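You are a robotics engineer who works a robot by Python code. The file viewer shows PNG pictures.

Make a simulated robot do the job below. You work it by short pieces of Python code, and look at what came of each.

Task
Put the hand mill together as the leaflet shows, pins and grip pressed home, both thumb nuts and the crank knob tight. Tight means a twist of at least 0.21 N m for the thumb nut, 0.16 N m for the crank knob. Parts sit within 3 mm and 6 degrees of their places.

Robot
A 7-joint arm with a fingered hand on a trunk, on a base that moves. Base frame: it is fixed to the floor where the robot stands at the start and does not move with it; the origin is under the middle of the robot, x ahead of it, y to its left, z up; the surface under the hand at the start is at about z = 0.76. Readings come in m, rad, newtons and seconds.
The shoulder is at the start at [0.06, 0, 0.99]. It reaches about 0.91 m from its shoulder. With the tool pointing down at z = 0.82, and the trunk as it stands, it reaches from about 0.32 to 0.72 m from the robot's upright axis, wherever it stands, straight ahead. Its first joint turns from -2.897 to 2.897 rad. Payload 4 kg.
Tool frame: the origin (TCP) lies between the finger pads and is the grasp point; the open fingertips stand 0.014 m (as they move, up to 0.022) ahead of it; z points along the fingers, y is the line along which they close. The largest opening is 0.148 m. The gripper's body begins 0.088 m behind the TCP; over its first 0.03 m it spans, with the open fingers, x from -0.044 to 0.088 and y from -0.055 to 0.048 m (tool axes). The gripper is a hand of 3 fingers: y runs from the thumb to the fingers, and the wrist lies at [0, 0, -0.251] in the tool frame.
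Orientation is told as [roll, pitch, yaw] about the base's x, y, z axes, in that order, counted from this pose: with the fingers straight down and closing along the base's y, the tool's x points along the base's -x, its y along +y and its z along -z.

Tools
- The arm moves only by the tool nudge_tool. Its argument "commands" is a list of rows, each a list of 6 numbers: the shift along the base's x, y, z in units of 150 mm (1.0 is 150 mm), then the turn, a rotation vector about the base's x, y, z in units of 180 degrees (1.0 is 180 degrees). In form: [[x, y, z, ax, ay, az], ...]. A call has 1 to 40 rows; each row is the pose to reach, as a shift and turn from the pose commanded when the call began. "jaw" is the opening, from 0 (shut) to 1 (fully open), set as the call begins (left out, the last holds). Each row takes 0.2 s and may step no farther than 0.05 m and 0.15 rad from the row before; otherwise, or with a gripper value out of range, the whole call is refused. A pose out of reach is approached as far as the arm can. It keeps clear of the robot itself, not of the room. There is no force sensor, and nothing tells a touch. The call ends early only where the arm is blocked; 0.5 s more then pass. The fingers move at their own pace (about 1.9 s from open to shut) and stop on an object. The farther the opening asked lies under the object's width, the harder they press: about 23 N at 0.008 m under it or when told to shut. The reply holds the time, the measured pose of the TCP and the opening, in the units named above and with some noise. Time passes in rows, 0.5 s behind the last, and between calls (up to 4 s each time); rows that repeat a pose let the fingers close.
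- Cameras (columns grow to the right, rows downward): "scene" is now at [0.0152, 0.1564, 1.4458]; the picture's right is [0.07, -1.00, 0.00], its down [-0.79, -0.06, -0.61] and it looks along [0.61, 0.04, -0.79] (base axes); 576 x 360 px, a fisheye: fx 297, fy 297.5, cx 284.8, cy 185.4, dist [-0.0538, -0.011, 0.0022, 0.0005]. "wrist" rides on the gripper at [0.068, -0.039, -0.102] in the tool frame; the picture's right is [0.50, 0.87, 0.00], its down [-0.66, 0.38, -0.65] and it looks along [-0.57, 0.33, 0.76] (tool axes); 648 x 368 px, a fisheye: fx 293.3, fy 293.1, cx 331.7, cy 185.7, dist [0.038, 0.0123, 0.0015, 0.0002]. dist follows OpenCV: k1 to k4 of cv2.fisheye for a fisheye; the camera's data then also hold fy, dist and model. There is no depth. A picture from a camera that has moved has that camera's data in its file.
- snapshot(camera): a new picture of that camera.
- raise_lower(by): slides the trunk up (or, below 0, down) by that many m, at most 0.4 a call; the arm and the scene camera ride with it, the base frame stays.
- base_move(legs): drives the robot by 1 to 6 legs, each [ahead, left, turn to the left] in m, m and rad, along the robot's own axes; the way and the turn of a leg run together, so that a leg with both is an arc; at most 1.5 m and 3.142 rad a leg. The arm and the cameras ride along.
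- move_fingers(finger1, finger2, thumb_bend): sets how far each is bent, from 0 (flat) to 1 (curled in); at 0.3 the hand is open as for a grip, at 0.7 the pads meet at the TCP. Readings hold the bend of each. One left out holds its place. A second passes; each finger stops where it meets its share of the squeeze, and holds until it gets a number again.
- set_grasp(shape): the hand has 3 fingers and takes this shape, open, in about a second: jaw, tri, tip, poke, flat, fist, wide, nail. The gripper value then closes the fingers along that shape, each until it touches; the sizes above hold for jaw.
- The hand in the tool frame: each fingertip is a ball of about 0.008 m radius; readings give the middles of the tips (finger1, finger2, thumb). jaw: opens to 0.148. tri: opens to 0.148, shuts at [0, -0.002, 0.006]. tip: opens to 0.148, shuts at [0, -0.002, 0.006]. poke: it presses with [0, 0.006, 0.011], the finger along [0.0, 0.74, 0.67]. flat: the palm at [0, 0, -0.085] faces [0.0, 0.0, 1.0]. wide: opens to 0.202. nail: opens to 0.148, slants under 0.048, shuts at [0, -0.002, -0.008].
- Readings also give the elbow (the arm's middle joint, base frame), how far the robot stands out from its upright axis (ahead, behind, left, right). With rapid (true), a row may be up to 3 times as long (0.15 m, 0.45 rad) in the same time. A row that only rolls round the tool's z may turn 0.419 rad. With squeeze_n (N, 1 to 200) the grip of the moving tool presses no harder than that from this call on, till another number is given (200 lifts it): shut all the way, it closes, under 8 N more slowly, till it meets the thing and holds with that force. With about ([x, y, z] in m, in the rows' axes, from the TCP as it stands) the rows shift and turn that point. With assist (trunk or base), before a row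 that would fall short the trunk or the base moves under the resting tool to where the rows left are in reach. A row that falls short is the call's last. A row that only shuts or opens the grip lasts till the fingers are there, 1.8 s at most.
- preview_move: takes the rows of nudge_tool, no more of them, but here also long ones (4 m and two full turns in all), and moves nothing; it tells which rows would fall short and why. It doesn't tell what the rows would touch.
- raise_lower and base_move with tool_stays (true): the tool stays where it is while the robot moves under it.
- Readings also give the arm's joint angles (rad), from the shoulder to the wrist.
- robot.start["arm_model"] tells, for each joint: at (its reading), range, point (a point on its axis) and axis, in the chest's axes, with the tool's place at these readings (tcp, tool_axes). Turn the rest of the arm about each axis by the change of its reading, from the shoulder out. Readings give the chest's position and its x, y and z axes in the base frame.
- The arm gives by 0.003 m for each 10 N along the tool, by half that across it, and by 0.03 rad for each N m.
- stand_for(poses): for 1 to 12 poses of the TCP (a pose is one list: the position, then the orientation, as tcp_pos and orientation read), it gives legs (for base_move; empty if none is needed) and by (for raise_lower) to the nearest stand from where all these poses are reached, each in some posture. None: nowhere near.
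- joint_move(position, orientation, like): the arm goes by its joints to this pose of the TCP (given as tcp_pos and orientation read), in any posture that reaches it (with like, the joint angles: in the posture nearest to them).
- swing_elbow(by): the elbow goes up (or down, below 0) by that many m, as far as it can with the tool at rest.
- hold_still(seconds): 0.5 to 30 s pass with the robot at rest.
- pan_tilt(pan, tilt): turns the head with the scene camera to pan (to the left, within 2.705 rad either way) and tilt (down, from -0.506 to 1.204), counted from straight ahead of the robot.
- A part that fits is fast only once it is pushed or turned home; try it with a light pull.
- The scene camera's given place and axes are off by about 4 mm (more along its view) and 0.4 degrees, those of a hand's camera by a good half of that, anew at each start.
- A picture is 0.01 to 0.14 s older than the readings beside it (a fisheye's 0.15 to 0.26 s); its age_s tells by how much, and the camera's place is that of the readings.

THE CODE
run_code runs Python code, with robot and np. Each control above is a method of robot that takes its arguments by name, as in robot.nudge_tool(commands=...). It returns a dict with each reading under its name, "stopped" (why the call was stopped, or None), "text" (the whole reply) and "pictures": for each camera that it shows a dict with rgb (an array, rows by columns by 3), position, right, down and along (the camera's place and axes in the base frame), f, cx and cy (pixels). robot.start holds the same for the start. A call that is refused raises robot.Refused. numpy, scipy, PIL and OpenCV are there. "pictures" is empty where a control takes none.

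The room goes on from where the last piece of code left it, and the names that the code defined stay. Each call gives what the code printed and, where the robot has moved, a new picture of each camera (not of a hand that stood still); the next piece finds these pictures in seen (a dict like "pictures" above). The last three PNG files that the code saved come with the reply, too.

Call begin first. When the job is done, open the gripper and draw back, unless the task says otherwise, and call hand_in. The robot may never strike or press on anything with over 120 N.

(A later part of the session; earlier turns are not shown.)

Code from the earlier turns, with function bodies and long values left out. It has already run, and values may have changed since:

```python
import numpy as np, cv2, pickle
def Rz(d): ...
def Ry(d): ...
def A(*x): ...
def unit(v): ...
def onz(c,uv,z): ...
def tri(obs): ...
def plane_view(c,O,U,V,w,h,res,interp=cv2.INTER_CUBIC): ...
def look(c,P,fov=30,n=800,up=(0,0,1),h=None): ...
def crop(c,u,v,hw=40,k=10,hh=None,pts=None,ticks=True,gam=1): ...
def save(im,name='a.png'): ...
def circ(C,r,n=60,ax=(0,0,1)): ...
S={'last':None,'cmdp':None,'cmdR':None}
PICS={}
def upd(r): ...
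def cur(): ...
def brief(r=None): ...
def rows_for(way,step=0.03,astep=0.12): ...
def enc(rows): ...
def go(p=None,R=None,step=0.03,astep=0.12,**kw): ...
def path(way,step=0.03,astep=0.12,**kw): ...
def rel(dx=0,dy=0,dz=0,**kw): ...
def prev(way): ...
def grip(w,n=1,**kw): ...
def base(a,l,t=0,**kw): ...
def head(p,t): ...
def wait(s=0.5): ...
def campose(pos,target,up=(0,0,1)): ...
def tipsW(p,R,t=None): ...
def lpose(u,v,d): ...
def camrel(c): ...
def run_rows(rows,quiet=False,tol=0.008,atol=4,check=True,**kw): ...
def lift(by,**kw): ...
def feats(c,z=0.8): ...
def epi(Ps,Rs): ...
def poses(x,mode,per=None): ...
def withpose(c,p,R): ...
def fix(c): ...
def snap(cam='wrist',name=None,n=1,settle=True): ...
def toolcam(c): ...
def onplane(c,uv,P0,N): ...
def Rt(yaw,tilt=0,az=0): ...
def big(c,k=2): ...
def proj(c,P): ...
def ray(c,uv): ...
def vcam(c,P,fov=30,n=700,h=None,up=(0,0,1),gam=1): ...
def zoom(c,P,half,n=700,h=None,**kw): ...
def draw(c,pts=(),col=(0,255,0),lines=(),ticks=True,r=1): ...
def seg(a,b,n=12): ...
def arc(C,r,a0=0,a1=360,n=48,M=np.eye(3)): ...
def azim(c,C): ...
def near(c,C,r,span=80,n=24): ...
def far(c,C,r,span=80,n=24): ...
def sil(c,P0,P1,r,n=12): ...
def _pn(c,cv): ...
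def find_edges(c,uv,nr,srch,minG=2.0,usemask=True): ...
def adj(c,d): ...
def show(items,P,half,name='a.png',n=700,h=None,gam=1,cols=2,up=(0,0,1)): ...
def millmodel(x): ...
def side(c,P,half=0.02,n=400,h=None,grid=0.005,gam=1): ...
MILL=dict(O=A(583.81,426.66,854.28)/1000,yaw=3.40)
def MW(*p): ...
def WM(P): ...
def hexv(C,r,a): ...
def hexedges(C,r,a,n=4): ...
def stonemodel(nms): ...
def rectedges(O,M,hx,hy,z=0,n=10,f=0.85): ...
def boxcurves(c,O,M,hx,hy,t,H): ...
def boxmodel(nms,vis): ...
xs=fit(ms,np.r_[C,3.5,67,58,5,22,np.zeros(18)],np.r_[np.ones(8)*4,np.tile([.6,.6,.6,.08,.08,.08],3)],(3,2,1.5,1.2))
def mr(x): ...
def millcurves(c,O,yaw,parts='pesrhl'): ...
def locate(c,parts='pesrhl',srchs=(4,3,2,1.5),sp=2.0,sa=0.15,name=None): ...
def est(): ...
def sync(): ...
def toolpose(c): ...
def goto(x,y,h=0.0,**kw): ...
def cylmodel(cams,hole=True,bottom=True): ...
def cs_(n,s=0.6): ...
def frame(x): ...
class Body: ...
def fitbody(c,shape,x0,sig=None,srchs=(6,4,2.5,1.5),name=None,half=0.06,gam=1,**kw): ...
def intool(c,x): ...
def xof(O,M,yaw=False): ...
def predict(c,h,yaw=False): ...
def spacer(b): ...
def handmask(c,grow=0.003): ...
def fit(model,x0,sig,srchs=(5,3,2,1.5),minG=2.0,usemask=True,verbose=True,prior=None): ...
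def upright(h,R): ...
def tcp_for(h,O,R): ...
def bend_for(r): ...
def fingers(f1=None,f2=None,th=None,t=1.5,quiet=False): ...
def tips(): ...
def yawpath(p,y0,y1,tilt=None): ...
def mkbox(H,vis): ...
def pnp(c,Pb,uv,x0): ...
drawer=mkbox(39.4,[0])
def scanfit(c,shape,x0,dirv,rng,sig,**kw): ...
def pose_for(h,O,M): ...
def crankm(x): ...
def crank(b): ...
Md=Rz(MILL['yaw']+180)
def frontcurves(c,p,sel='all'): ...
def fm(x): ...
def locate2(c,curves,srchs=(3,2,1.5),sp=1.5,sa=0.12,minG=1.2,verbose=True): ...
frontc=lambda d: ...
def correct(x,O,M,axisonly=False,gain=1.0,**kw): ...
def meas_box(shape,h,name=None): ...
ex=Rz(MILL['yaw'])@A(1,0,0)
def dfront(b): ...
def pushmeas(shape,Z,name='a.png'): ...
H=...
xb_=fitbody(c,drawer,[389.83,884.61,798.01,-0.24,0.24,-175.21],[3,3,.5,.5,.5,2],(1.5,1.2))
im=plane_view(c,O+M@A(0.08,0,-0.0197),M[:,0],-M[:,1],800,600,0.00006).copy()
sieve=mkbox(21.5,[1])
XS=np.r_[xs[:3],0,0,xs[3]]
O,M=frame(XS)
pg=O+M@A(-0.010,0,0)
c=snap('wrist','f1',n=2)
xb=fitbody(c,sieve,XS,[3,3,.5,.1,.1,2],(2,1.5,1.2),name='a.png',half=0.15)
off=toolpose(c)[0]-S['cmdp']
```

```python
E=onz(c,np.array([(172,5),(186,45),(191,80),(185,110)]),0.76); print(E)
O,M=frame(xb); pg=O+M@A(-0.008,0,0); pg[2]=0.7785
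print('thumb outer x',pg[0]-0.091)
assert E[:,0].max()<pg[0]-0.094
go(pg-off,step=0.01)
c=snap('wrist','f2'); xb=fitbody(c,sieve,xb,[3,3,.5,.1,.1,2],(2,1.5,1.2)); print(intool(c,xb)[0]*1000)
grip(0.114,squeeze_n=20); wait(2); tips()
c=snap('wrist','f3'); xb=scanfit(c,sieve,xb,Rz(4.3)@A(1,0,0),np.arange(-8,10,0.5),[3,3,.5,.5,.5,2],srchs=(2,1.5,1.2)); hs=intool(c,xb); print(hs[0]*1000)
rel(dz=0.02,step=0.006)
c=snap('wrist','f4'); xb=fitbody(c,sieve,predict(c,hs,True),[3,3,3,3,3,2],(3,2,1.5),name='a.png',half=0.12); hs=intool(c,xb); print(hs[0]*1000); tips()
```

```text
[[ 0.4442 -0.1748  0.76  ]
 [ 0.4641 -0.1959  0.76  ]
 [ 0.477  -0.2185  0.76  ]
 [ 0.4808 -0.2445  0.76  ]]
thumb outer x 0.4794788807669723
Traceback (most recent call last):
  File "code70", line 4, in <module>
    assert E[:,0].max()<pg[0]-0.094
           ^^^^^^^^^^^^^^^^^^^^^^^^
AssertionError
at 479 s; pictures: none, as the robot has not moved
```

```python
go(pg-off,step=0.01)
c=snap('wrist','f2'); xb=fitbody(c,sieve,xb,[3,3,.5,.1,.1,2],(2,1.5,1.2)); print(intool(c,xb)[0]*1000)
grip(0.114,squeeze_n=20); wait(2); tips()
c=snap('wrist','f3'); xb=scanfit(c,sieve,xb,Rz(4.3)@A(1,0,0),np.arange(-8,10,0.5),[3,3,.5,.5,.5,2],srchs=(2,1.5,1.2)); hs=intool(c,xb); print(hs[0]*1000)
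rel(dz=0.02,step=0.006)
c=snap('wrist','f4'); xb=fitbody(c,sieve,predict(c,hs,True),[3,3,3,3,3,2],(3,2,1.5),name='a.png',half=0.12); hs=intool(c,xb); print(hs[0]*1000); tips()
```

```text
at [ 0.5713 -0.1733  0.7787] err mm [-0.7 -0.4 -0.8] rot err [-0.1  0.1  0. ] w 0.1475 q [ 0.25  0.74  0.29  1.59 -0.26  0.86  0.06]
fit n 67 of 90 med 0.12 in0.5 0.93 sd [0.06 0.06 0.09 0.08 0.08 0.07]
body [ 578.93 -172.75  780.5    -0.03    0.01    4.36]
[-0.0886  7.8891 -1.9908]
at [ 0.571  -0.1735  0.7792] err mm [-1.  -0.6 -0.3] rot err [-0.3  0.1  0.1] w 0.1283 q [ 0.25  0.74  0.29  1.59 -0.26  0.86  0.06]
bend [0.35, 0.35, 0.36] r [72.2 72.3 66.1] z [5.4 6.2 8.6] w 0.1283
fit n 49 of 90 med 0.12 in0.5 0.98 sd [0.09 0.07 0.16 0.14 0.14 0.09]
body [ 578.57 -172.86  780.47   -0.15   -0.11    4.72]
[-0.3264  7.6771 -1.6988]
at [ 0.5723 -0.1749  0.7995] err mm [ 0.3 -2.  -0. ] rot err [-0.1  0.   0. ] w 0.1283 q [ 0.25  0.7   0.29  1.58 -0.25  0.9   0.05]
fit n 52 of 90 med 0.13 in0.5 0.88 sd [0.09 0.07 0.17 0.16 0.14 0.09]
body [ 579.38 -173.8   800.1     0.01   -0.22    4.53]
[-0.4209  7.842  -1.7443]
bend [0.35, 0.35, 0.36] r [72.2 72.3 66.1] z [5.4 6.2 8.6] w 0.1283
at 487 s; pictures: scene, wrist, a.png
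```

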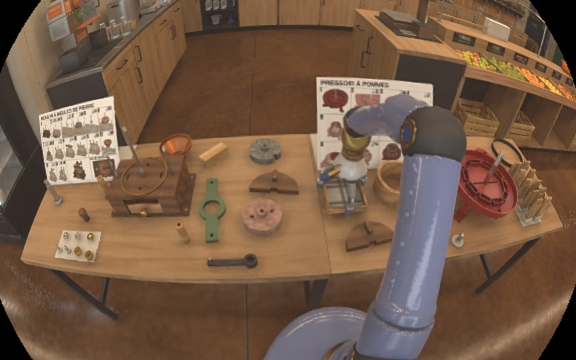

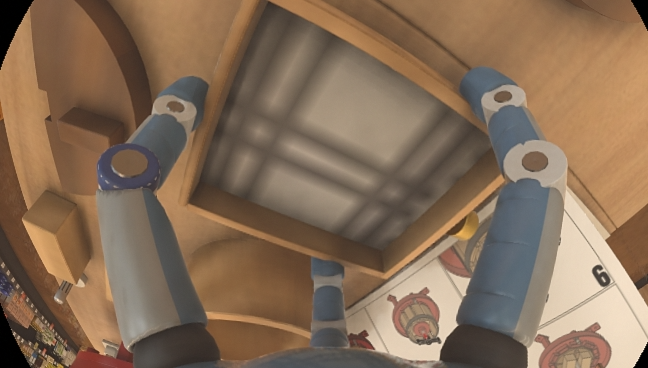

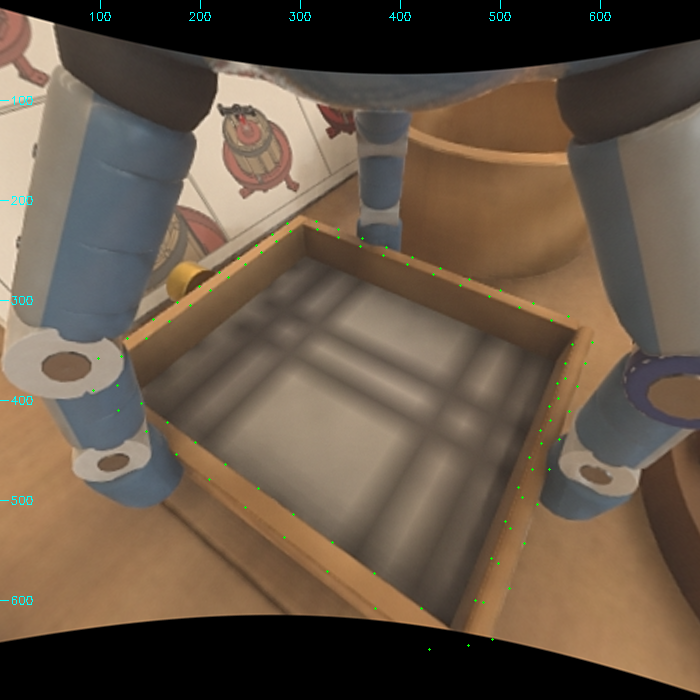

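```python
path([(A(0.55,-0.173,0.90),None),(A(0.40,-0.10,0.92),None)],step=0.015)
goto(-0.07,0.62)
c=snap('wrist','f5'); xb=fitbody(c,sieve,predict(c,hs,True),[3,3,3,3,3,2],(3,2,1.5)); hs=intool(c,xb)
O0=xb[:3]/1000
way=[pose_for(hs,O0+(A(0.385,0.87,0.92)-O0)*i/4,Rz(xb[5]+(183.4-xb[5])*i/4)) for i in range(1,5)]
way+=[pose_for(hs,[0.385,0.885,0.795],Rz(183.4))]
path(way,step=0.015,astep=0.08)
c=snap('wrist','f6'); xb=fitbody(c,sieve,predict(c,hs,True),[3,3,3,3,3,2],(3,2,1.5)); hs=intool(c,xb); print(hs[0]*1000)
correct(xb,[0.385,0.885,0.7795],Rz(183.4),step=0.004)
c=snap('wrist','f7'); xb=fitbody(c,sieve,predict(c,hs,True),[3,3,3,3,3,2],(3,2,1.5)); tips()
```

```text
at [ 0.397  -0.0999  0.9226] err mm [-3.   0.1  2.6] rot err [-0.2 -0.1  0. ] w 0.1283 q [ 0.28  0.06  0.43  2.12 -0.04  0.97  0.09]
t 496.9 tcp [0.3368, 0.6417, 0.9202] rpy [ -0.2  -0.2 -86.5] w 0.1284 bend [0.35, 0.35, 0.36] q [ 0.28  0.06  0.43  2.11 -0.04  0.97  0.09] stop None
[-0.0673, 0.6014, -0.018]
fit n 53 of 90 med 0.11 in0.5 0.83 sd [0.08 0.07 0.17 0.16 0.14 0.1 ]
body [344.44 642.5  921.77  -0.14  -0.34   3.83]
at [0.3922 0.8847 0.7953] err mm [-0.8 -0.3  1.8] rot err [0.3 0.4 0.1] w 0.1284 q [-0.07  0.79  0.81  1.7  -0.69  0.95 -2.07]
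fit n 54 of 90 med 0.17 in0.5 0.91 sd [0.09 0.07 0.17 0.16 0.14 0.1 ]
body [ 384.41  884.09  796.28    0.17    0.2  -176.44]
[-0.3914  8.3175 -1.6273]
at [0.3929 0.8844 0.7787] err mm [-0.7 -1.5  2. ] rot err [0.2 0.1 0.3] w 0.1284 q [-0.09  0.82  0.79  1.71 -0.71  0.92 -2.05]
fit n 53 of 90 med 0.09 in0.5 0.96 sd [0.09 0.08 0.18 0.17 0.16 0.1 ]
body [ 385.03  884.92  780.11    0.06    0.16 -176.42]
bend [0.35, 0.35, 0.36] r [72.9 72.1 66.1] z [4.7 5.7 8.6] w 0.1284
at 511 s; pictures: scene, wrist
```

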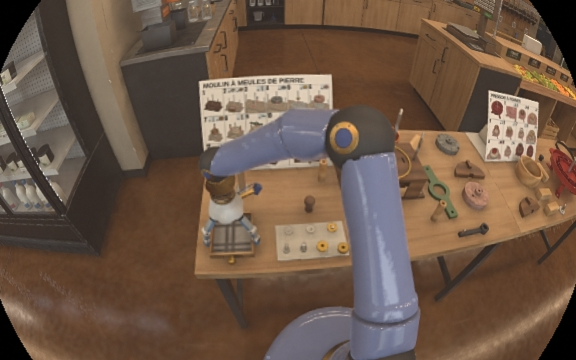

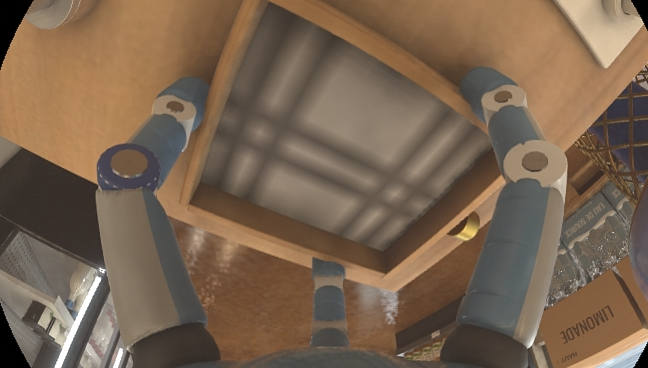

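```python
XS=xb.copy()
grip(0.148); wait(1); rel(dz=0.06,step=0.015)
O,M=frame(XS); pg=O+M@A(0.045,0,0)
path([(A(0.37,0.885,0.92),None)]+[(A(0.36,0.885,0.92),Rt(y)) for y in(35,-25,-86.6)]+[(A(pg[0],pg[1],0.83),None)])
sieve=mkbox(21.5,[0])
c=snap('wrist','f8',n=2); xb=fitbody(c,sieve,XS,[3,3,.5,.1,.1,2],(2,1.5,1.2)); off=toolpose(c)[0]-S['cmdp']; print(off)
O,M=frame(xb); pg=O+M@A(0.045,0,0); pg[2]=0.7775
go(pg-off,step=0.01)
c=snap('wrist','f9'); xb=fitbody(c,sieve,xb,[3,3,.5,.1,.1,2],(2,1.5,1.2),name='b.png',half=0.12); print(intool(c,xb)[0]*1000)
O,M=frame(xb); im=plane_view(c,O+M@A(0.08,0,-0.011),M[:,0],-M[:,1],800,600,0.00006).copy()
for X in range(60,104,2): u=int(400+(X-80)/0.06); cv2.line(im,(u,295),(u,305),(0,255,255),1); cv2.putText(im,str(X),(u-8,325),0,0.38,(0,255,255),1)
save(im)
```

```text
at [0.3933 0.8837 0.7761] err mm [-0.3 -2.2 -0.6] rot err [-0.1 -0.   0.2] w 0.1467 q [-0.09  0.82  0.78  1.71 -0.72  0.92 -2.04]
at [0.3924 0.8851 0.8369] err mm [-1.2 -0.8  0.2] rot err [ 0.  -0.2  0.3] w 0.1468 q [-0.05  0.72  0.85  1.68 -0.63  1.03 -2.1 ]
at [0.3392 0.8825 0.8321] err mm [-0.9  0.4  2.1] rot err [-0.2  0.2  0. ] w 0.1468 q [-0.48  0.48  0.27  1.86 -0.17  0.84  0.77]
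fit n 68 of 90 med 0.20 in0.5 0.94 sd [0.07 0.08 0.17 0.09 0.09 0.09]
body [ 385.61  884.27  780.93   -0.03    0.2  -176.45]
[-0.0004  0.0004  0.0013]
at [0.3403 0.8806 0.7775] err mm [-0.8 -0.4  1.3] rot err [-0.1  0.2  0. ] w 0.1468 q [-0.48  0.58  0.27  1.88 -0.23  0.71  0.81]
fit n 36 of 90 med 0.17 in0.5 0.92 sd [0.17 0.12 0.16 0.1  0.08 0.15]
body [ 385.56  883.74  780.91   -0.04    0.24 -176.72]
[ 0.286  45.9    -3.9754]
at 525 s; pictures: scene, wrist, b.png, a.png
```

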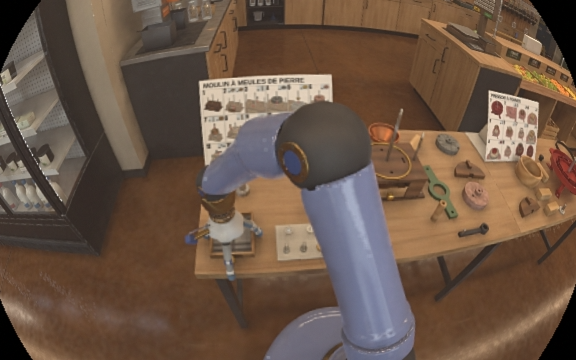

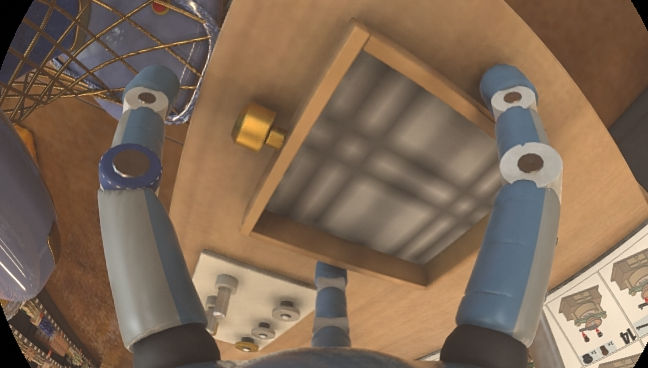

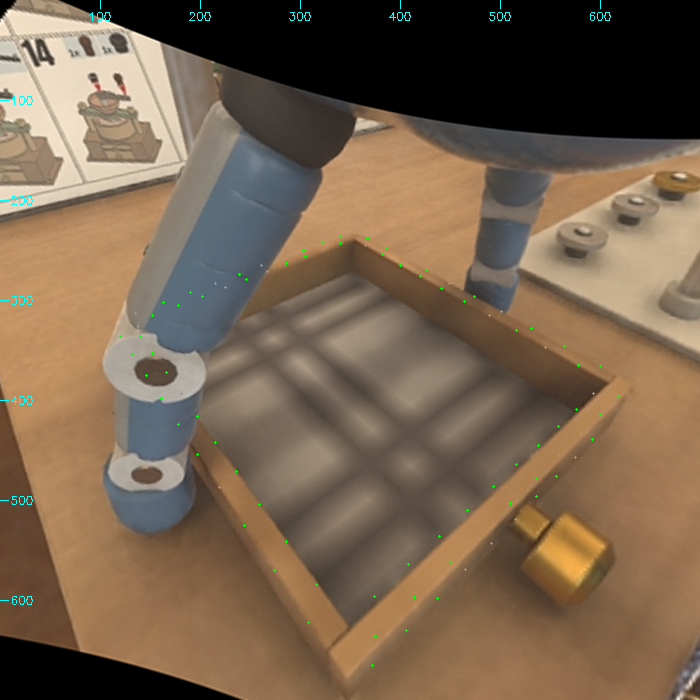

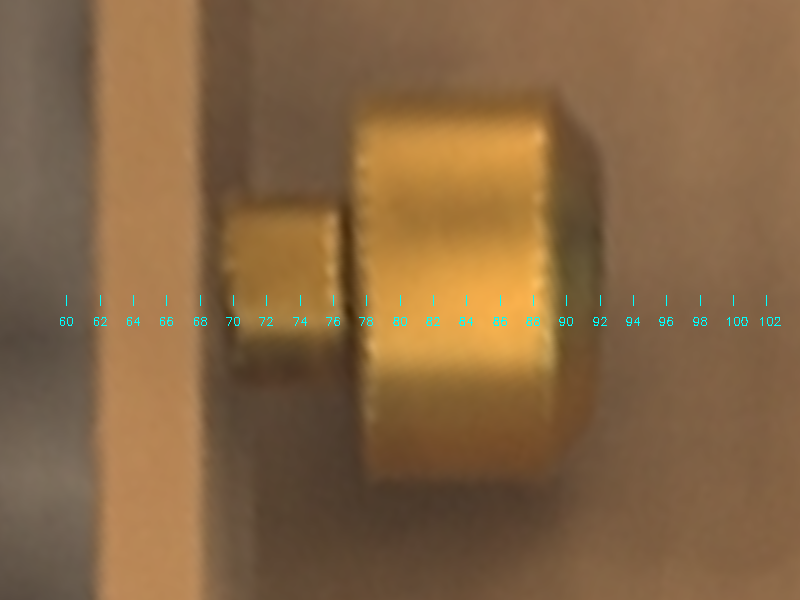

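```python
grip(0.086,squeeze_n=20); wait(2); tips()
c=snap('wrist','f10'); xb=scanfit(c,sieve,xb,Rz(3.5)@A(1,0,0),np.arange(-10,10,0.5),[3,3,.5,.5,.5,2],srchs=(2,1.5,1.2)); hs=intool(c,xb); print(hs[0]*1000)
rel(dz=0.02,step=0.006)
c=snap('wrist','f11'); xb=fitbody(c,sieve,predict(c,hs,True),[3,3,3,3,3,2],(3,2,1.5),name='b.png',half=0.12); hs=intool(c,xb); print(hs[0]*1000); tips()
assert abs(xb[4])<3 and abs(xb[3])<3
way=[pose_for(hs,[0.385,0.884,0.86],Md),pose_for(hs,MW(-185,200,5),Md),pose_for(hs,MW(-185,0,5),Md),pose_for(hs,MW(-170,0,-14),Md)]
path(way,step=0.015,astep=0.05)
xb,hs=meas_box(sieve,hs)
correct(xb,MW(-158,0,-14.3),Md,step=0.005); xb,hs=meas_box(sieve,hs,'a.png'); tips()
```

```text
at [0.3406 0.8804 0.7779] err mm [-0.5 -0.6  1.7] rot err [-0.1  0.1  0.1] w 0.1239 q [-0.48  0.58  0.27  1.88 -0.23  0.71  0.81]
bend [0.35, 0.35, 0.4] r [72.1 73.2 56.2] z [7.5 6.5 6.1] w 0.1239
fit n 57 of 90 med 0.18 in0.5 0.89 sd [0.07 0.13 0.31 0.27 0.12 0.08]
body [ 379.62  882.85  780.64   -0.2     0.31 -176.36]
[-0.2059 39.9883 -3.2425]
at [0.3407 0.8802 0.797 ] err mm [-0.4 -0.8  0.8] rot err [-0.   0.3 -0.1] w 0.1242 q [-0.48  0.54  0.28  1.88 -0.21  0.75  0.8 ]
fit n 60 of 90 med 0.18 in0.5 0.88 sd [0.09 0.17 0.51 0.43 0.12 0.07]
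body [ 381.29  882.82  798.74   -0.44    0.01 -176.11]
[-0.1243 40.7451 -3.0012]
bend [0.35, 0.35, 0.4] r [72.7 73.2 56.2] z [7.4 6.5 6.1] w 0.1243
at [0.3733 0.4131 0.8383] err mm [-0.1 -1.6  0.9] rot err [ 0.  -0.   0.2] w 0.1238 q [ 0.44  0.4  -0.01  1.94  0.01  0.81 -0.52]
fit n 164 of 394 med 0.17 in0.5 0.91 sd [0.15 0.38 0.2  0.05 0.04 0.07]
camera correction [ 0.27 -0.14 -0.04  0.03  0.05 -0.01]
fit n 58 of 90 med 0.14 in0.5 0.93 sd [0.09 0.14 0.4  0.35 0.12 0.07]
body [ 415.55  414.92  840.33   -0.26   -0.04 -176.77]
in mill [-168.6597   -1.7429  -13.9514] yaw -0.16770170477985857
at [0.3841 0.4159 0.838 ] err mm [ 0.2 -1.1  0.9] rot err [-0.2 -0.  -0. ] w 0.1239 q [ 0.42  0.42 -0.01  1.9   0.01  0.83 -0.5 ]
fit n 156 of 394 med 0.15 in0.5 0.89 sd [0.14 0.36 0.19 0.05 0.04 0.07]
camera correction [ 1.29 -0.13  0.89  0.02 -0.02 -0.06]
fit n 59 of 90 med 0.14 in0.5 0.92 sd [0.09 0.14 0.41 0.35 0.11 0.07]
body [ 426.64  418.22  840.21   -0.54    0.12 -176.7 ]
in mill [-157.3953    0.8935  -14.0662] yaw -0.09958225803669052
bend [0.35, 0.35, 0.4] r [73.7 72.5 55.7] z [6.5 7.5 7.1] w 0.1239
at 543 s; pictures: scene, wrist, b.png, a.png
```

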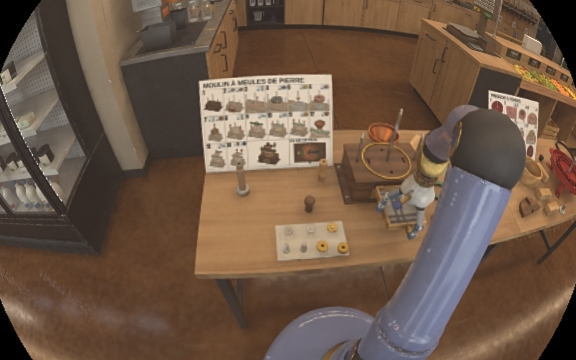

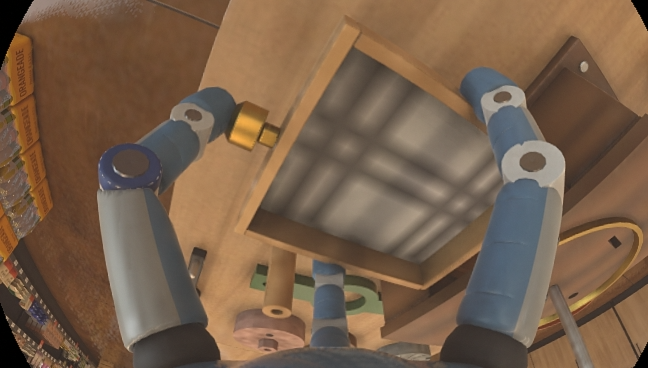

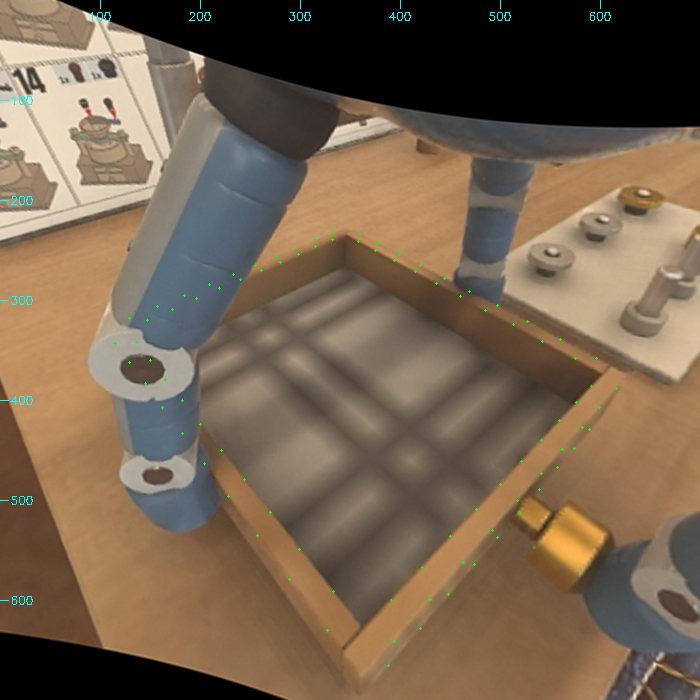

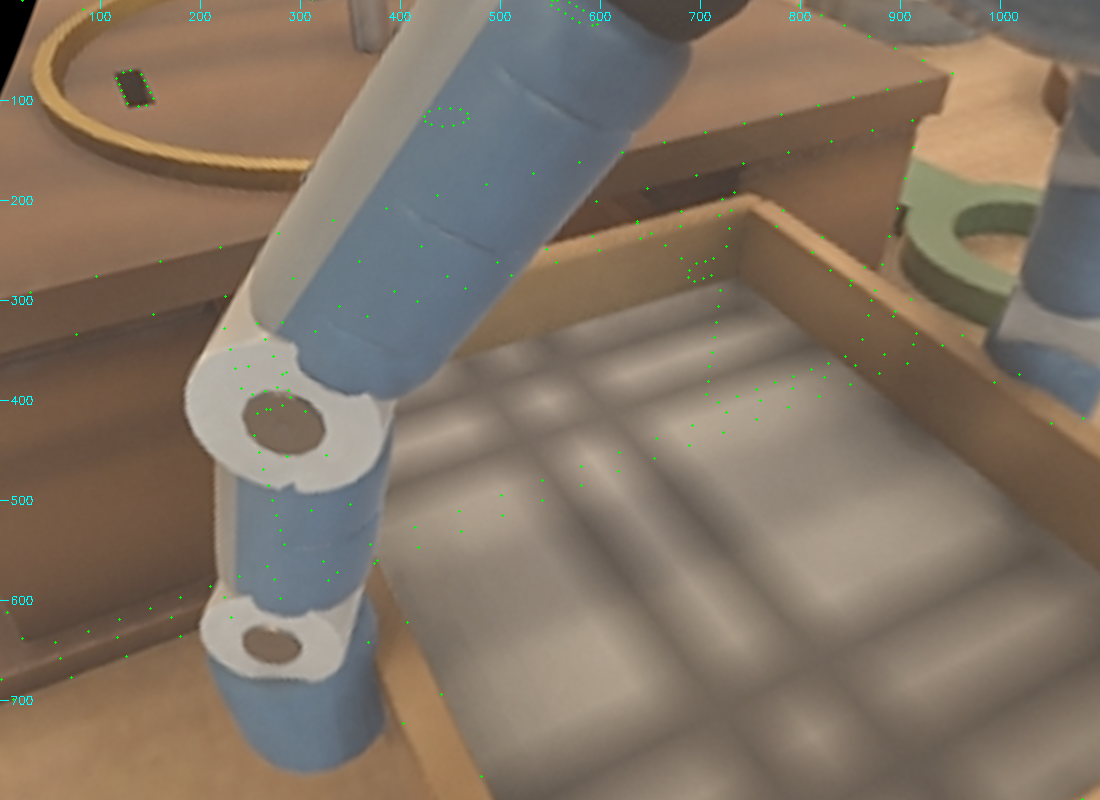

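```python
for X in [-141,-120,-100]:
    h0=hs[0].copy()
    correct(xb,MW(X,0,-14.5),Md,gain=0.5,step=0.004); xb,hs=meas_box(sieve,hs,'a.png'); tips(); print('shift',(hs[0]-h0)*1000)
    if np.linalg.norm(hs[0]-h0)>0.002 or abs(WM(xb[:3]/1000)[0]-X)>3: break
```

```text
at [0.3996 0.4162 0.8383] err mm [-0.8 -0.8  1.7] rot err [-0.   0.3 -0.1] w 0.1241 q [ 0.41  0.46 -0.    1.84  0.01  0.86 -0.49]
fit n 149 of 394 med 0.15 in0.5 0.96 sd [0.13 0.32 0.17 0.04 0.04 0.06]
camera correction [ 0.39  0.43  0.15 -0.    0.03 -0.03]
fit n 56 of 90 med 0.14 in0.5 0.93 sd [0.1  0.18 0.53 0.43 0.12 0.09]
body [ 442.21  418.2   839.91    0.52    0.63 -176.7 ]
in mill [-141.8576   -0.0511  -14.374 ] yaw -0.09695196202298462
bend [0.35, 0.35, 0.4] r [73.7 72.5 55.7] z [6.5 7.5 7.1] w 0.1241
shift [ 0.3721 -0.2037 -0.7181]
at [0.4222 0.4172 0.8356] err mm [ 0.  -1.1 -0.7] rot err [ 0.1  0.1 -0.2] w 0.1243 q [ 0.4   0.5   0.    1.77  0.01  0.87 -0.47]
fit n 139 of 394 med 0.14 in0.5 0.95 sd [0.12 0.28 0.16 0.04 0.04 0.06]
camera correction [0.15 0.57 1.1  0.02 0.06 0.01]
fit n 54 of 90 med 0.17 in0.5 0.93 sd [0.11 0.2  0.63 0.49 0.14 0.09]
body [ 463.37  419.94  839.68    0.81   -0.16 -176.53]
in mill [-120.6256    0.4382  -14.5964] yaw 0.07453774969840765
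bend [0.35, 0.35, 0.4] r [73.7 72.1 55.7] z [6.5 7.3 7.1] w 0.1243
shift [ 0.1915  0.0223 -0.5625]
at [0.4421 0.4183 0.8362] err mm [-0.7 -0.8 -0.3] rot err [-0.  -0.1 -0.1] w 0.1244 q [ 0.37  0.55  0.    1.69  0.    0.9  -0.44]
fit n 117 of 394 med 0.18 in0.5 0.93 sd [0.12 0.26 0.15 0.05 0.04 0.06]
camera correction [ 0.8   0.69  0.93 -0.04 -0.02 -0.04]
fit n 45 of 90 med 0.13 in0.5 0.93 sd [0.14 0.28 0.85 0.64 0.21 0.11]
body [ 484.83  420.94  839.84    0.33   -0.11 -176.62]
in mill [-99.1428   0.163  -14.4393] yaw -0.020506732435677577
bend [0.35, 0.35, 0.4] r [73.7 72.4 55.7] z [6.5 7.4 7.1] w 0.1244
shift [-0.0305 -0.0683 -0.048 ]
at 549 s; pictures: scene, wrist, a.png
```

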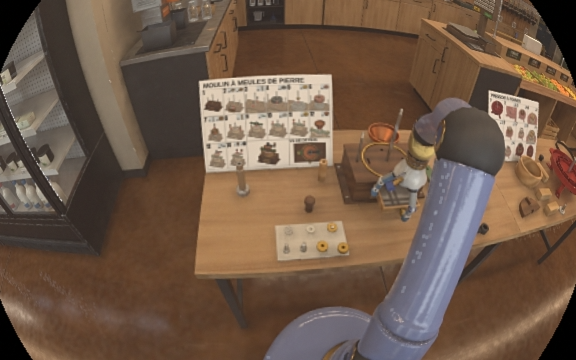

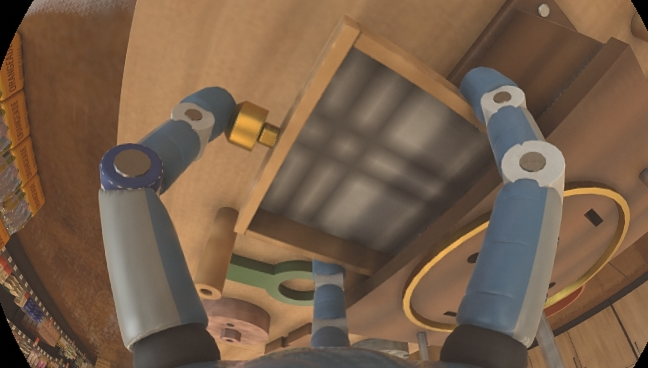

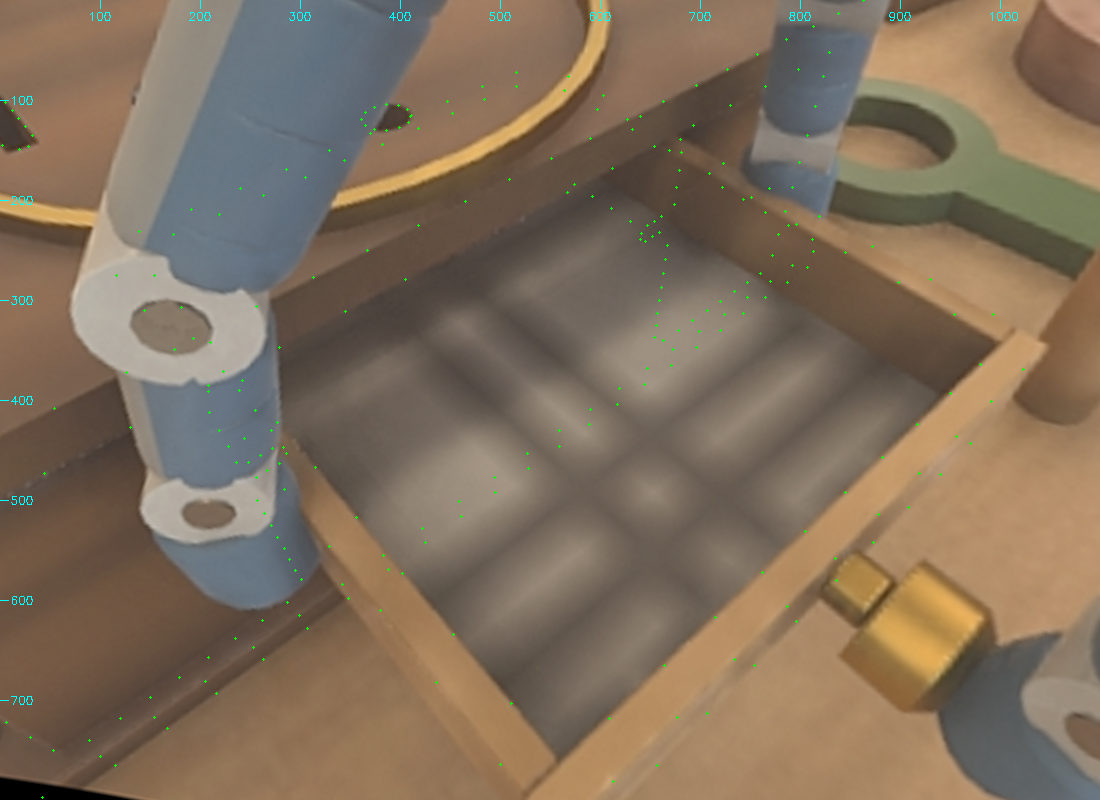

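```python
Mt=Rz(MILL['yaw'])@Ry(-3.5)@Rz(180); piv=MW(-77.4,0,-37.6)
Ot=piv+Rz(MILL['yaw'])@Ry(-3.5)@A(-21.7,0,21.7)/1000
correct(xb,Ot,Mt,step=0.002,astep=0.02); xb,hs=meas_box(sieve,hs)
grip(0.148); wait(1); tips()
path([(S['cmdp']-ex*0.006,None),(S['cmdp']-ex*0.008+A(0,0,0.06),None)],step=0.012)
path([(MW(-290,0,35),Rt(-26.6)),(MW(-295,0,-28),None)],step=0.02)
c=snap('wrist','f12',n=2); d=locate2(c,frontc)
xb=fitbody(d,sieve,np.r_[MW(-101,0,-18.5)*1000,0,-6,-176.6],[3,2,2,1.5,3,1.5],(4,3,2,1.5),name='a.png',half=0.12); print(WM(xb[:3]/1000)); print(WM(tipsW(*toolpose(d))))
```

```text
at [0.4418 0.4184 0.8326] err mm [-0.  -0.5  1.4] rot err [-0.   0.2 -0.1] w 0.1244 q [ 0.39  0.52  0.01  1.75  0.02  0.82 -0.46]
fit n 120 of 394 med 0.16 in0.5 0.96 sd [0.12 0.26 0.14 0.05 0.04 0.06]
camera correction [ 0.14  0.26 -0.56 -0.05  0.02 -0.01]
fit n 48 of 90 med 0.15 in0.5 0.94 sd [0.17 0.28 0.81 0.62 0.19 0.13]
body [ 483.82  420.73  836.88    0.16   -2.52 -176.57]
in mill [-100.1695    0.0108  -17.4037] yaw 0.031557747133149405
at [0.4419 0.4184 0.8331] err mm [ 0.1 -0.5  1.9] rot err [-0.1 -0.1 -0.3] w 0.1475 q [ 0.39  0.52  0.01  1.76  0.03  0.81 -0.47]
bend [0.3, 0.3, 0.3] r [82.4 81.8 81.9] z [6.8 6.6 5.6] w 0.1477
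at [0.4333 0.4192 0.8924] err mm [-0.6  0.8  1.2] rot err [-0.1 -0.1 -0.3] w 0.1477 q [ 0.4   0.41  0.01  1.73  0.03  0.95 -0.47]
at [0.2876 0.4083 0.826 ] err mm [-1.7 -0.9 -0.3] rot err [0.  0.1 0.2] w 0.1477 q [ 0.66  0.26  0.11  2.22 -0.04  0.68 -1.66]
fit n 103 of 394 med 0.18 in0.5 0.82 sd [0.4  0.74 0.61 0.06 0.11 0.11]
camera correction [ 0.89 -0.17  0.36  0.02 -0.01  0.01]
fit n 40 of 90 med 0.10 in0.5 0.90 sd [0.44 0.14 0.25 0.24 0.37 0.22]
body [ 477.13  420.21  836.96    0.26   -2.46 -176.55]
[-106.8794   -0.1119  -17.3161]
[[-337.0082   70.7065  -34.2198]
 [-213.8197   -0.5275  -34.0615]
 [-335.9225  -71.8855  -33.0872]]
at 558 s; pictures: scene, wrist, a.png
```

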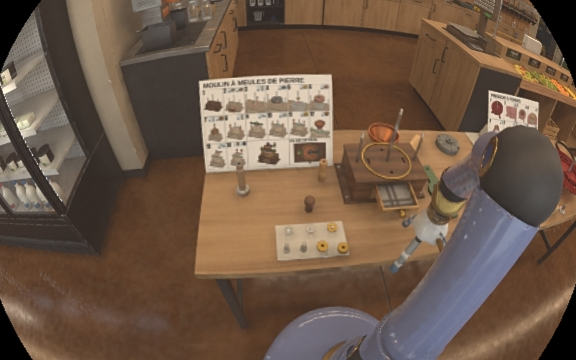

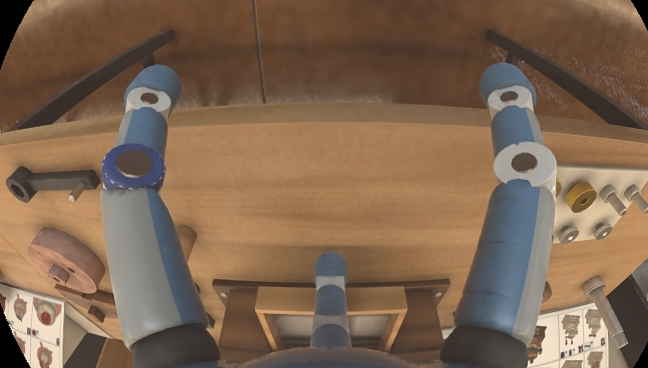

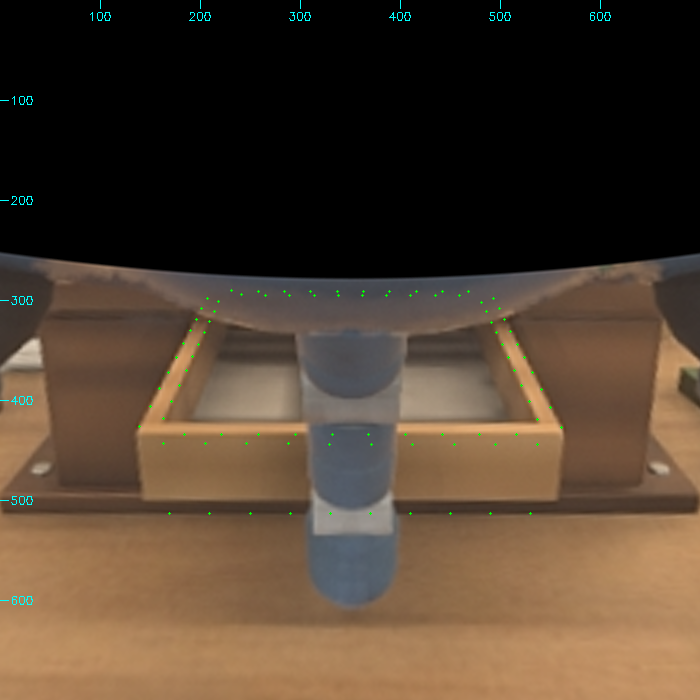

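```python
def sfront(b): return [b.seg((68.5,-52,0),(68.5,52,0),16),b.seg((68.5,-48,-21.5),(68.5,48,-21.5),16),b.seg((63,-48,0),(63,48,0),12)]+[b.seg((68.5,s*58.5,-3),(68.5,s*58.5,-18),6) for s in(1,-1)]
path([(S['cmdp']+ex*0.015+A(0,0,0.002),None),(S['cmdp']+ex*0.05+A(0,0,0.006),None),(S['cmdp']+ex*0.092+A(0,0,0.007),None)],step=0.005)
xb=pushmeas(sfront,-16.3)
```

```text
at [0.381  0.4137 0.8351] err mm [-0.2 -0.9  1.8] rot err [-0.  -0.1  0.2] w 0.1476 q [ 0.57  0.42  0.17  1.92 -0.09  0.81 -1.48]
fit n 117 of 394 med 0.16 in0.5 0.89 sd [0.39 0.5  0.3  0.06 0.1  0.09]
camera correction [ 1.55 -0.    0.1   0.06  0.   -0.03]
tip [-120.1296   -0.0958  -26.5361]
bend [0.3, 0.3, 0.3] r [82.4 82.2 81.9] z [6.8 6.6 5.6] w 0.1476
fit n 44 of 56 med 0.19 in0.5 0.82 sd [0.3  0.49 0.44 0.33 0.37 0.61]
body [ 561.1   425.58  838.56    0.02   -0.09 -176.67]
front X [-91.232    0.3509 -15.8235]
at 564 s; pictures: scene, wrist, a.png
```

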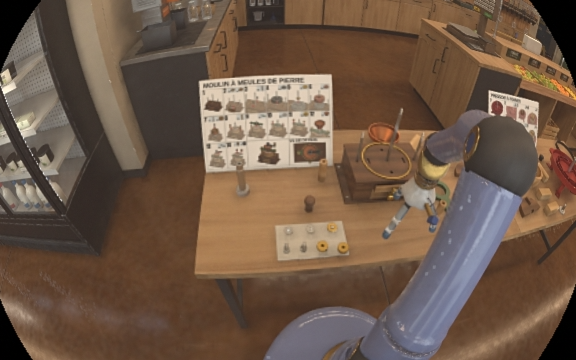

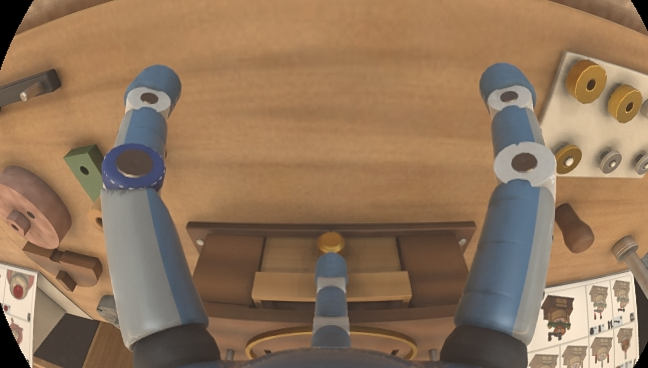

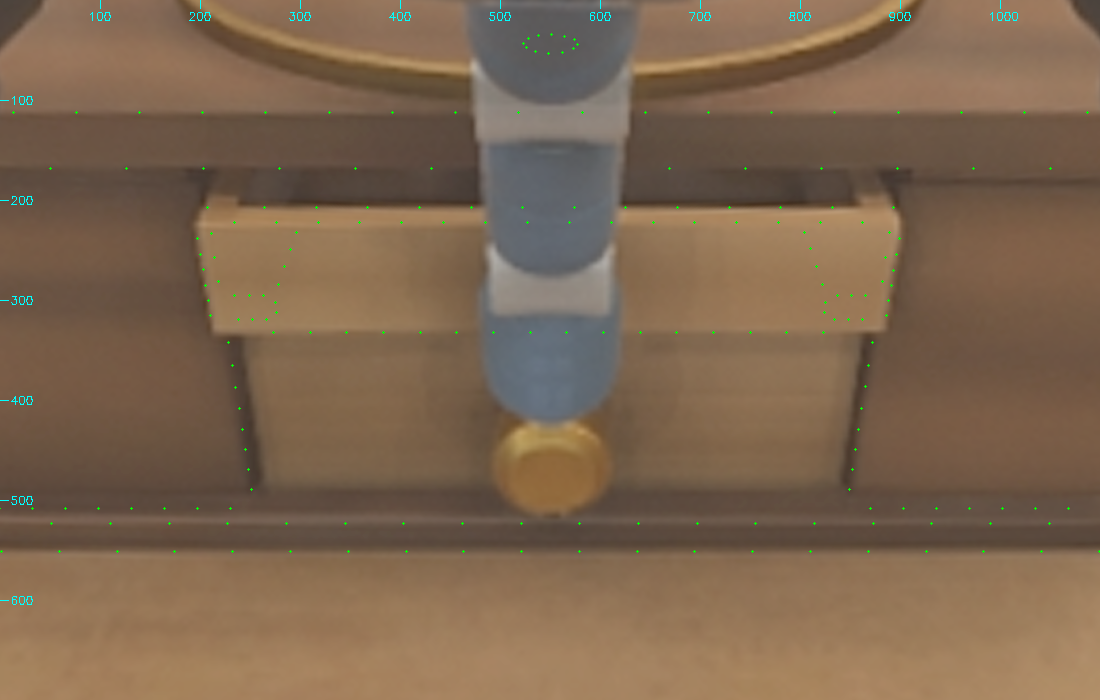

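```python
for s in [0.013,0.003,0.002]:
    go(S['cmdp']+ex*s,step=0.003); xb=pushmeas(sfront,-16)
path([(S['cmdp']-ex*0.03,None,0.01),(A(0.37,0.50,0.90),Rt(-45,15,-15))])
c=snap('wrist','st2',n=3); d=locate2(c,lambda d:millcurves(d,MILL['O'],MILL['yaw']))
for sh,Z in[(sfront,-16),(dfront,-45.4)]:
    x=fitbody(d,sh,np.r_[MW(-6.8,0,Z)*1000,0,0,-176.6],[3,1,.5,.3,.3,1.],(2,1.5)); print(WM(frame(x)[0]+frame(x)[1]@A(.0685,0,0)))
save(zoom(d,MW(-80,0,-40),0.14,1200,700)['rgb'],'b.png')
```

```text
at [0.3925 0.4145 0.8342] err mm [-1.6 -0.9  0.9] rot err [-0.  -0.1  0.2] w 0.1476 q [ 0.56  0.45  0.17  1.87 -0.1   0.83 -1.47]
fit n 121 of 394 med 0.11 in0.5 0.86 sd [0.39 0.48 0.27 0.07 0.09 0.09]
camera correction [ 1.47 -0.05  1.08  0.03 -0.04 -0.03]
tip [-107.4988   -0.2763  -26.9334]
bend [0.3, 0.3, 0.3] r [82.4 82.2 81.9] z [6.8 6.6 5.6] w 0.1476
fit n 43 of 56 med 0.14 in0.5 0.93 sd [0.29 0.49 0.43 0.33 0.34 0.61]
body [ 574.11  426.79  838.22   -0.43    0.01 -176.75]
front X [-78.1736   0.8883 -16.0285]
at [0.3978 0.4141 0.8345] err mm [ 0.7 -1.5  1.2] rot err [-0.  -0.1  0.2] w 0.148 q [ 0.55  0.46  0.17  1.86 -0.1   0.83 -1.46]
fit n 130 of 394 med 0.12 in0.5 0.89 sd [0.3  0.46 0.25 0.07 0.08 0.09]
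camera correction [ 0.93  0.09  0.22 -0.03  0.02 -0.1 ]
tip [-105.3181   -0.6198  -28.0798]
bend [0.3, 0.3, 0.3] r [82.4 80.8 81.9] z [6.8 7.4 5.6] w 0.1479
fit n 41 of 56 med 0.12 in0.5 1.00 sd [0.3  0.49 0.43 0.33 0.33 0.6 ]
body [ 577.03  426.56  838.21    0.04   -0.32 -176.6 ]
front X [-75.2777   0.3025 -16.4581]
at [0.3983 0.4145 0.8337] err mm [-0.8 -1.2  0.4] rot err [ 0.1 -0.2  0.2] w 0.1479 q [ 0.55  0.46  0.17  1.86 -0.1   0.83 -1.46]
fit n 126 of 394 med 0.19 in0.5 0.86 sd [0.3  0.47 0.26 0.07 0.08 0.09]
camera correction [ 1.07 -0.23  0.6  -0.02  0.03 -0.03]
tip [-105.8636   -1.006   -26.4328]
bend [0.3, 0.31, 0.3] r [82.4 79.  81.9] z [6.8 5.8 5.6] w 0.1476
fit n 41 of 56 med 0.13 in0.5 0.95 sd [0.29 0.47 0.43 0.33 0.34 0.59]
body [ 577.27  426.71  838.2    -0.1    -0.46 -176.83]
front X [-75.0188   0.7135 -16.6252]
at [0.3701 0.4992 0.8989] err mm [ 0.1 -0.8 -1.1] rot err [-0.   0.1 -0. ] w 0.1481 q [ 0.44  0.05  0.2   2.23 -0.02  0.6  -1.03]
fit n 173 of 240 med 0.12 in0.5 0.91 sd [0.31 0.47 0.36 0.05 0.05 0.08]
camera correction [ 0.92 -1.14  0.67 -0.01  0.02 -0.07]
fit n 53 of 56 med 0.16 in0.5 0.92 sd [0.59 0.48 0.4  0.21 0.25 0.31]
body [ 576.74  426.66  838.12   -0.04   -0.06 -176.84]
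[-75.5528   0.7116 -16.2225]
fit n 49 of 56 med 0.12 in0.5 0.98 sd [0.49 0.39 0.41 0.21 0.21 0.27]
body [ 576.81  425.34  809.14    0.08    0.21 -176.75]
[-75.5668  -0.7257 -44.9017]
at 570 s; pictures: scene, wrist, a.png, b.png
```

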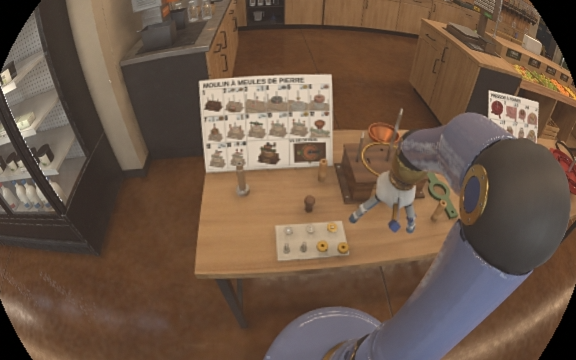

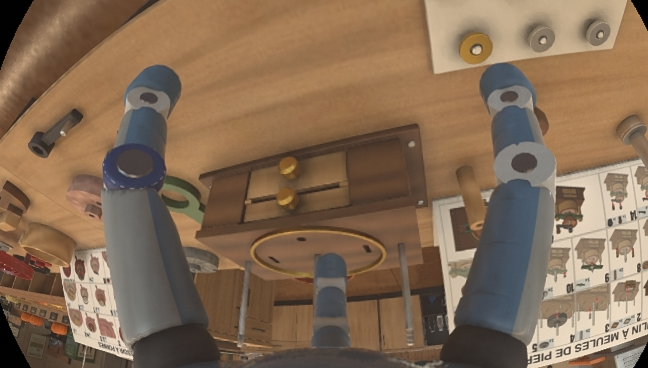

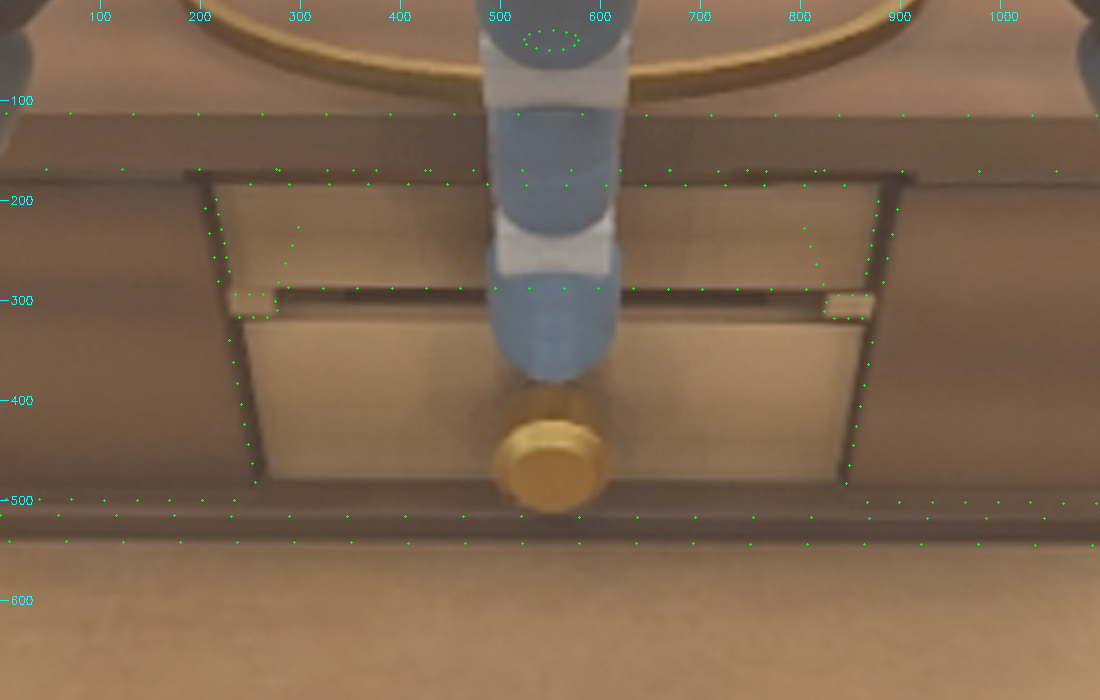

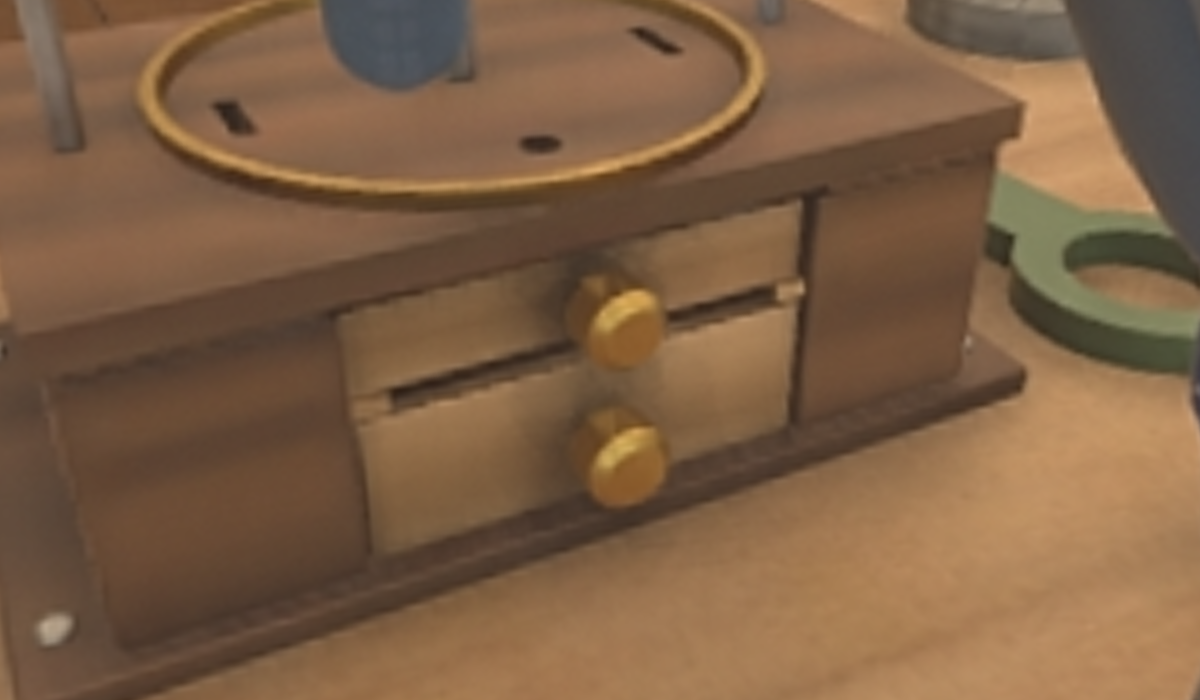

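```python
path([(A(0.36,0.56,1.05),Rt(-45,10,0))],jaw=0.03/0.148)
pv=A(0.33,0.82,1.17)
def handview(R,name):
    s=snap('scene',name,n=3); p,Rr=est(); z=Rr[:,2]; v=unit(p-0.12*z-s['position']); r=unit(np.cross(z,v))
    im=plane_view(s,p-0.12*z,r,z,440,700,0.0005).copy()
    for k in range(-100,101,10):
        u=220+k*2; cv2.line(im,(u,0),(u,12 if k%50==0 else 6),(0,255,255),1)
    for k in(-50,0,50): im[::6,220+2*k]=(0,255,255)
    for k in range(-280,50,20): v_=350+(k+120)*2; cv2.line(im,(0,v_),(8,v_),(0,255,255),1); cv2.putText(im,str(k),(10,v_+4),0,0.4,(0,255,255),1)
    rt=Rr.T@r; cv2.putText(im,'right=%.0f deg'%np.degrees(np.arctan2(rt[1],rt[0])),(150,690),0,0.6,(0,255,255),1)
    return im
R1=Rt(-40,45,45)
prev([(pv,R1)]); path([(pv,R1)])
head(0.0,0.5)
save(handview(R1,'hv0'))
```

```text
at [0.358  0.5589 1.0517] err mm [-2.  -1.1  1.7] rot err [ 0.   0.  -0.1] w 0.0502 q [ 0.38 -0.12  0.24  1.89  0.06  1.19 -0.96]
every row is in reach
fingertips at the last pose, as now bent (base frame): [[0.321, 0.844, 1.174], [0.355, 0.814, 1.177], [0.317, 0.802, 1.142]]
at [0.3315 0.8196 1.1704] err mm [ 1.5 -0.4  0.4] rot err [-0.   0.3 -0.1] w 0.0299 q [ 0.13 -0.43  0.37  1.97  0.66  0.96 -0.85]
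at 576 s; pictures: scene, wrist, a.png
```

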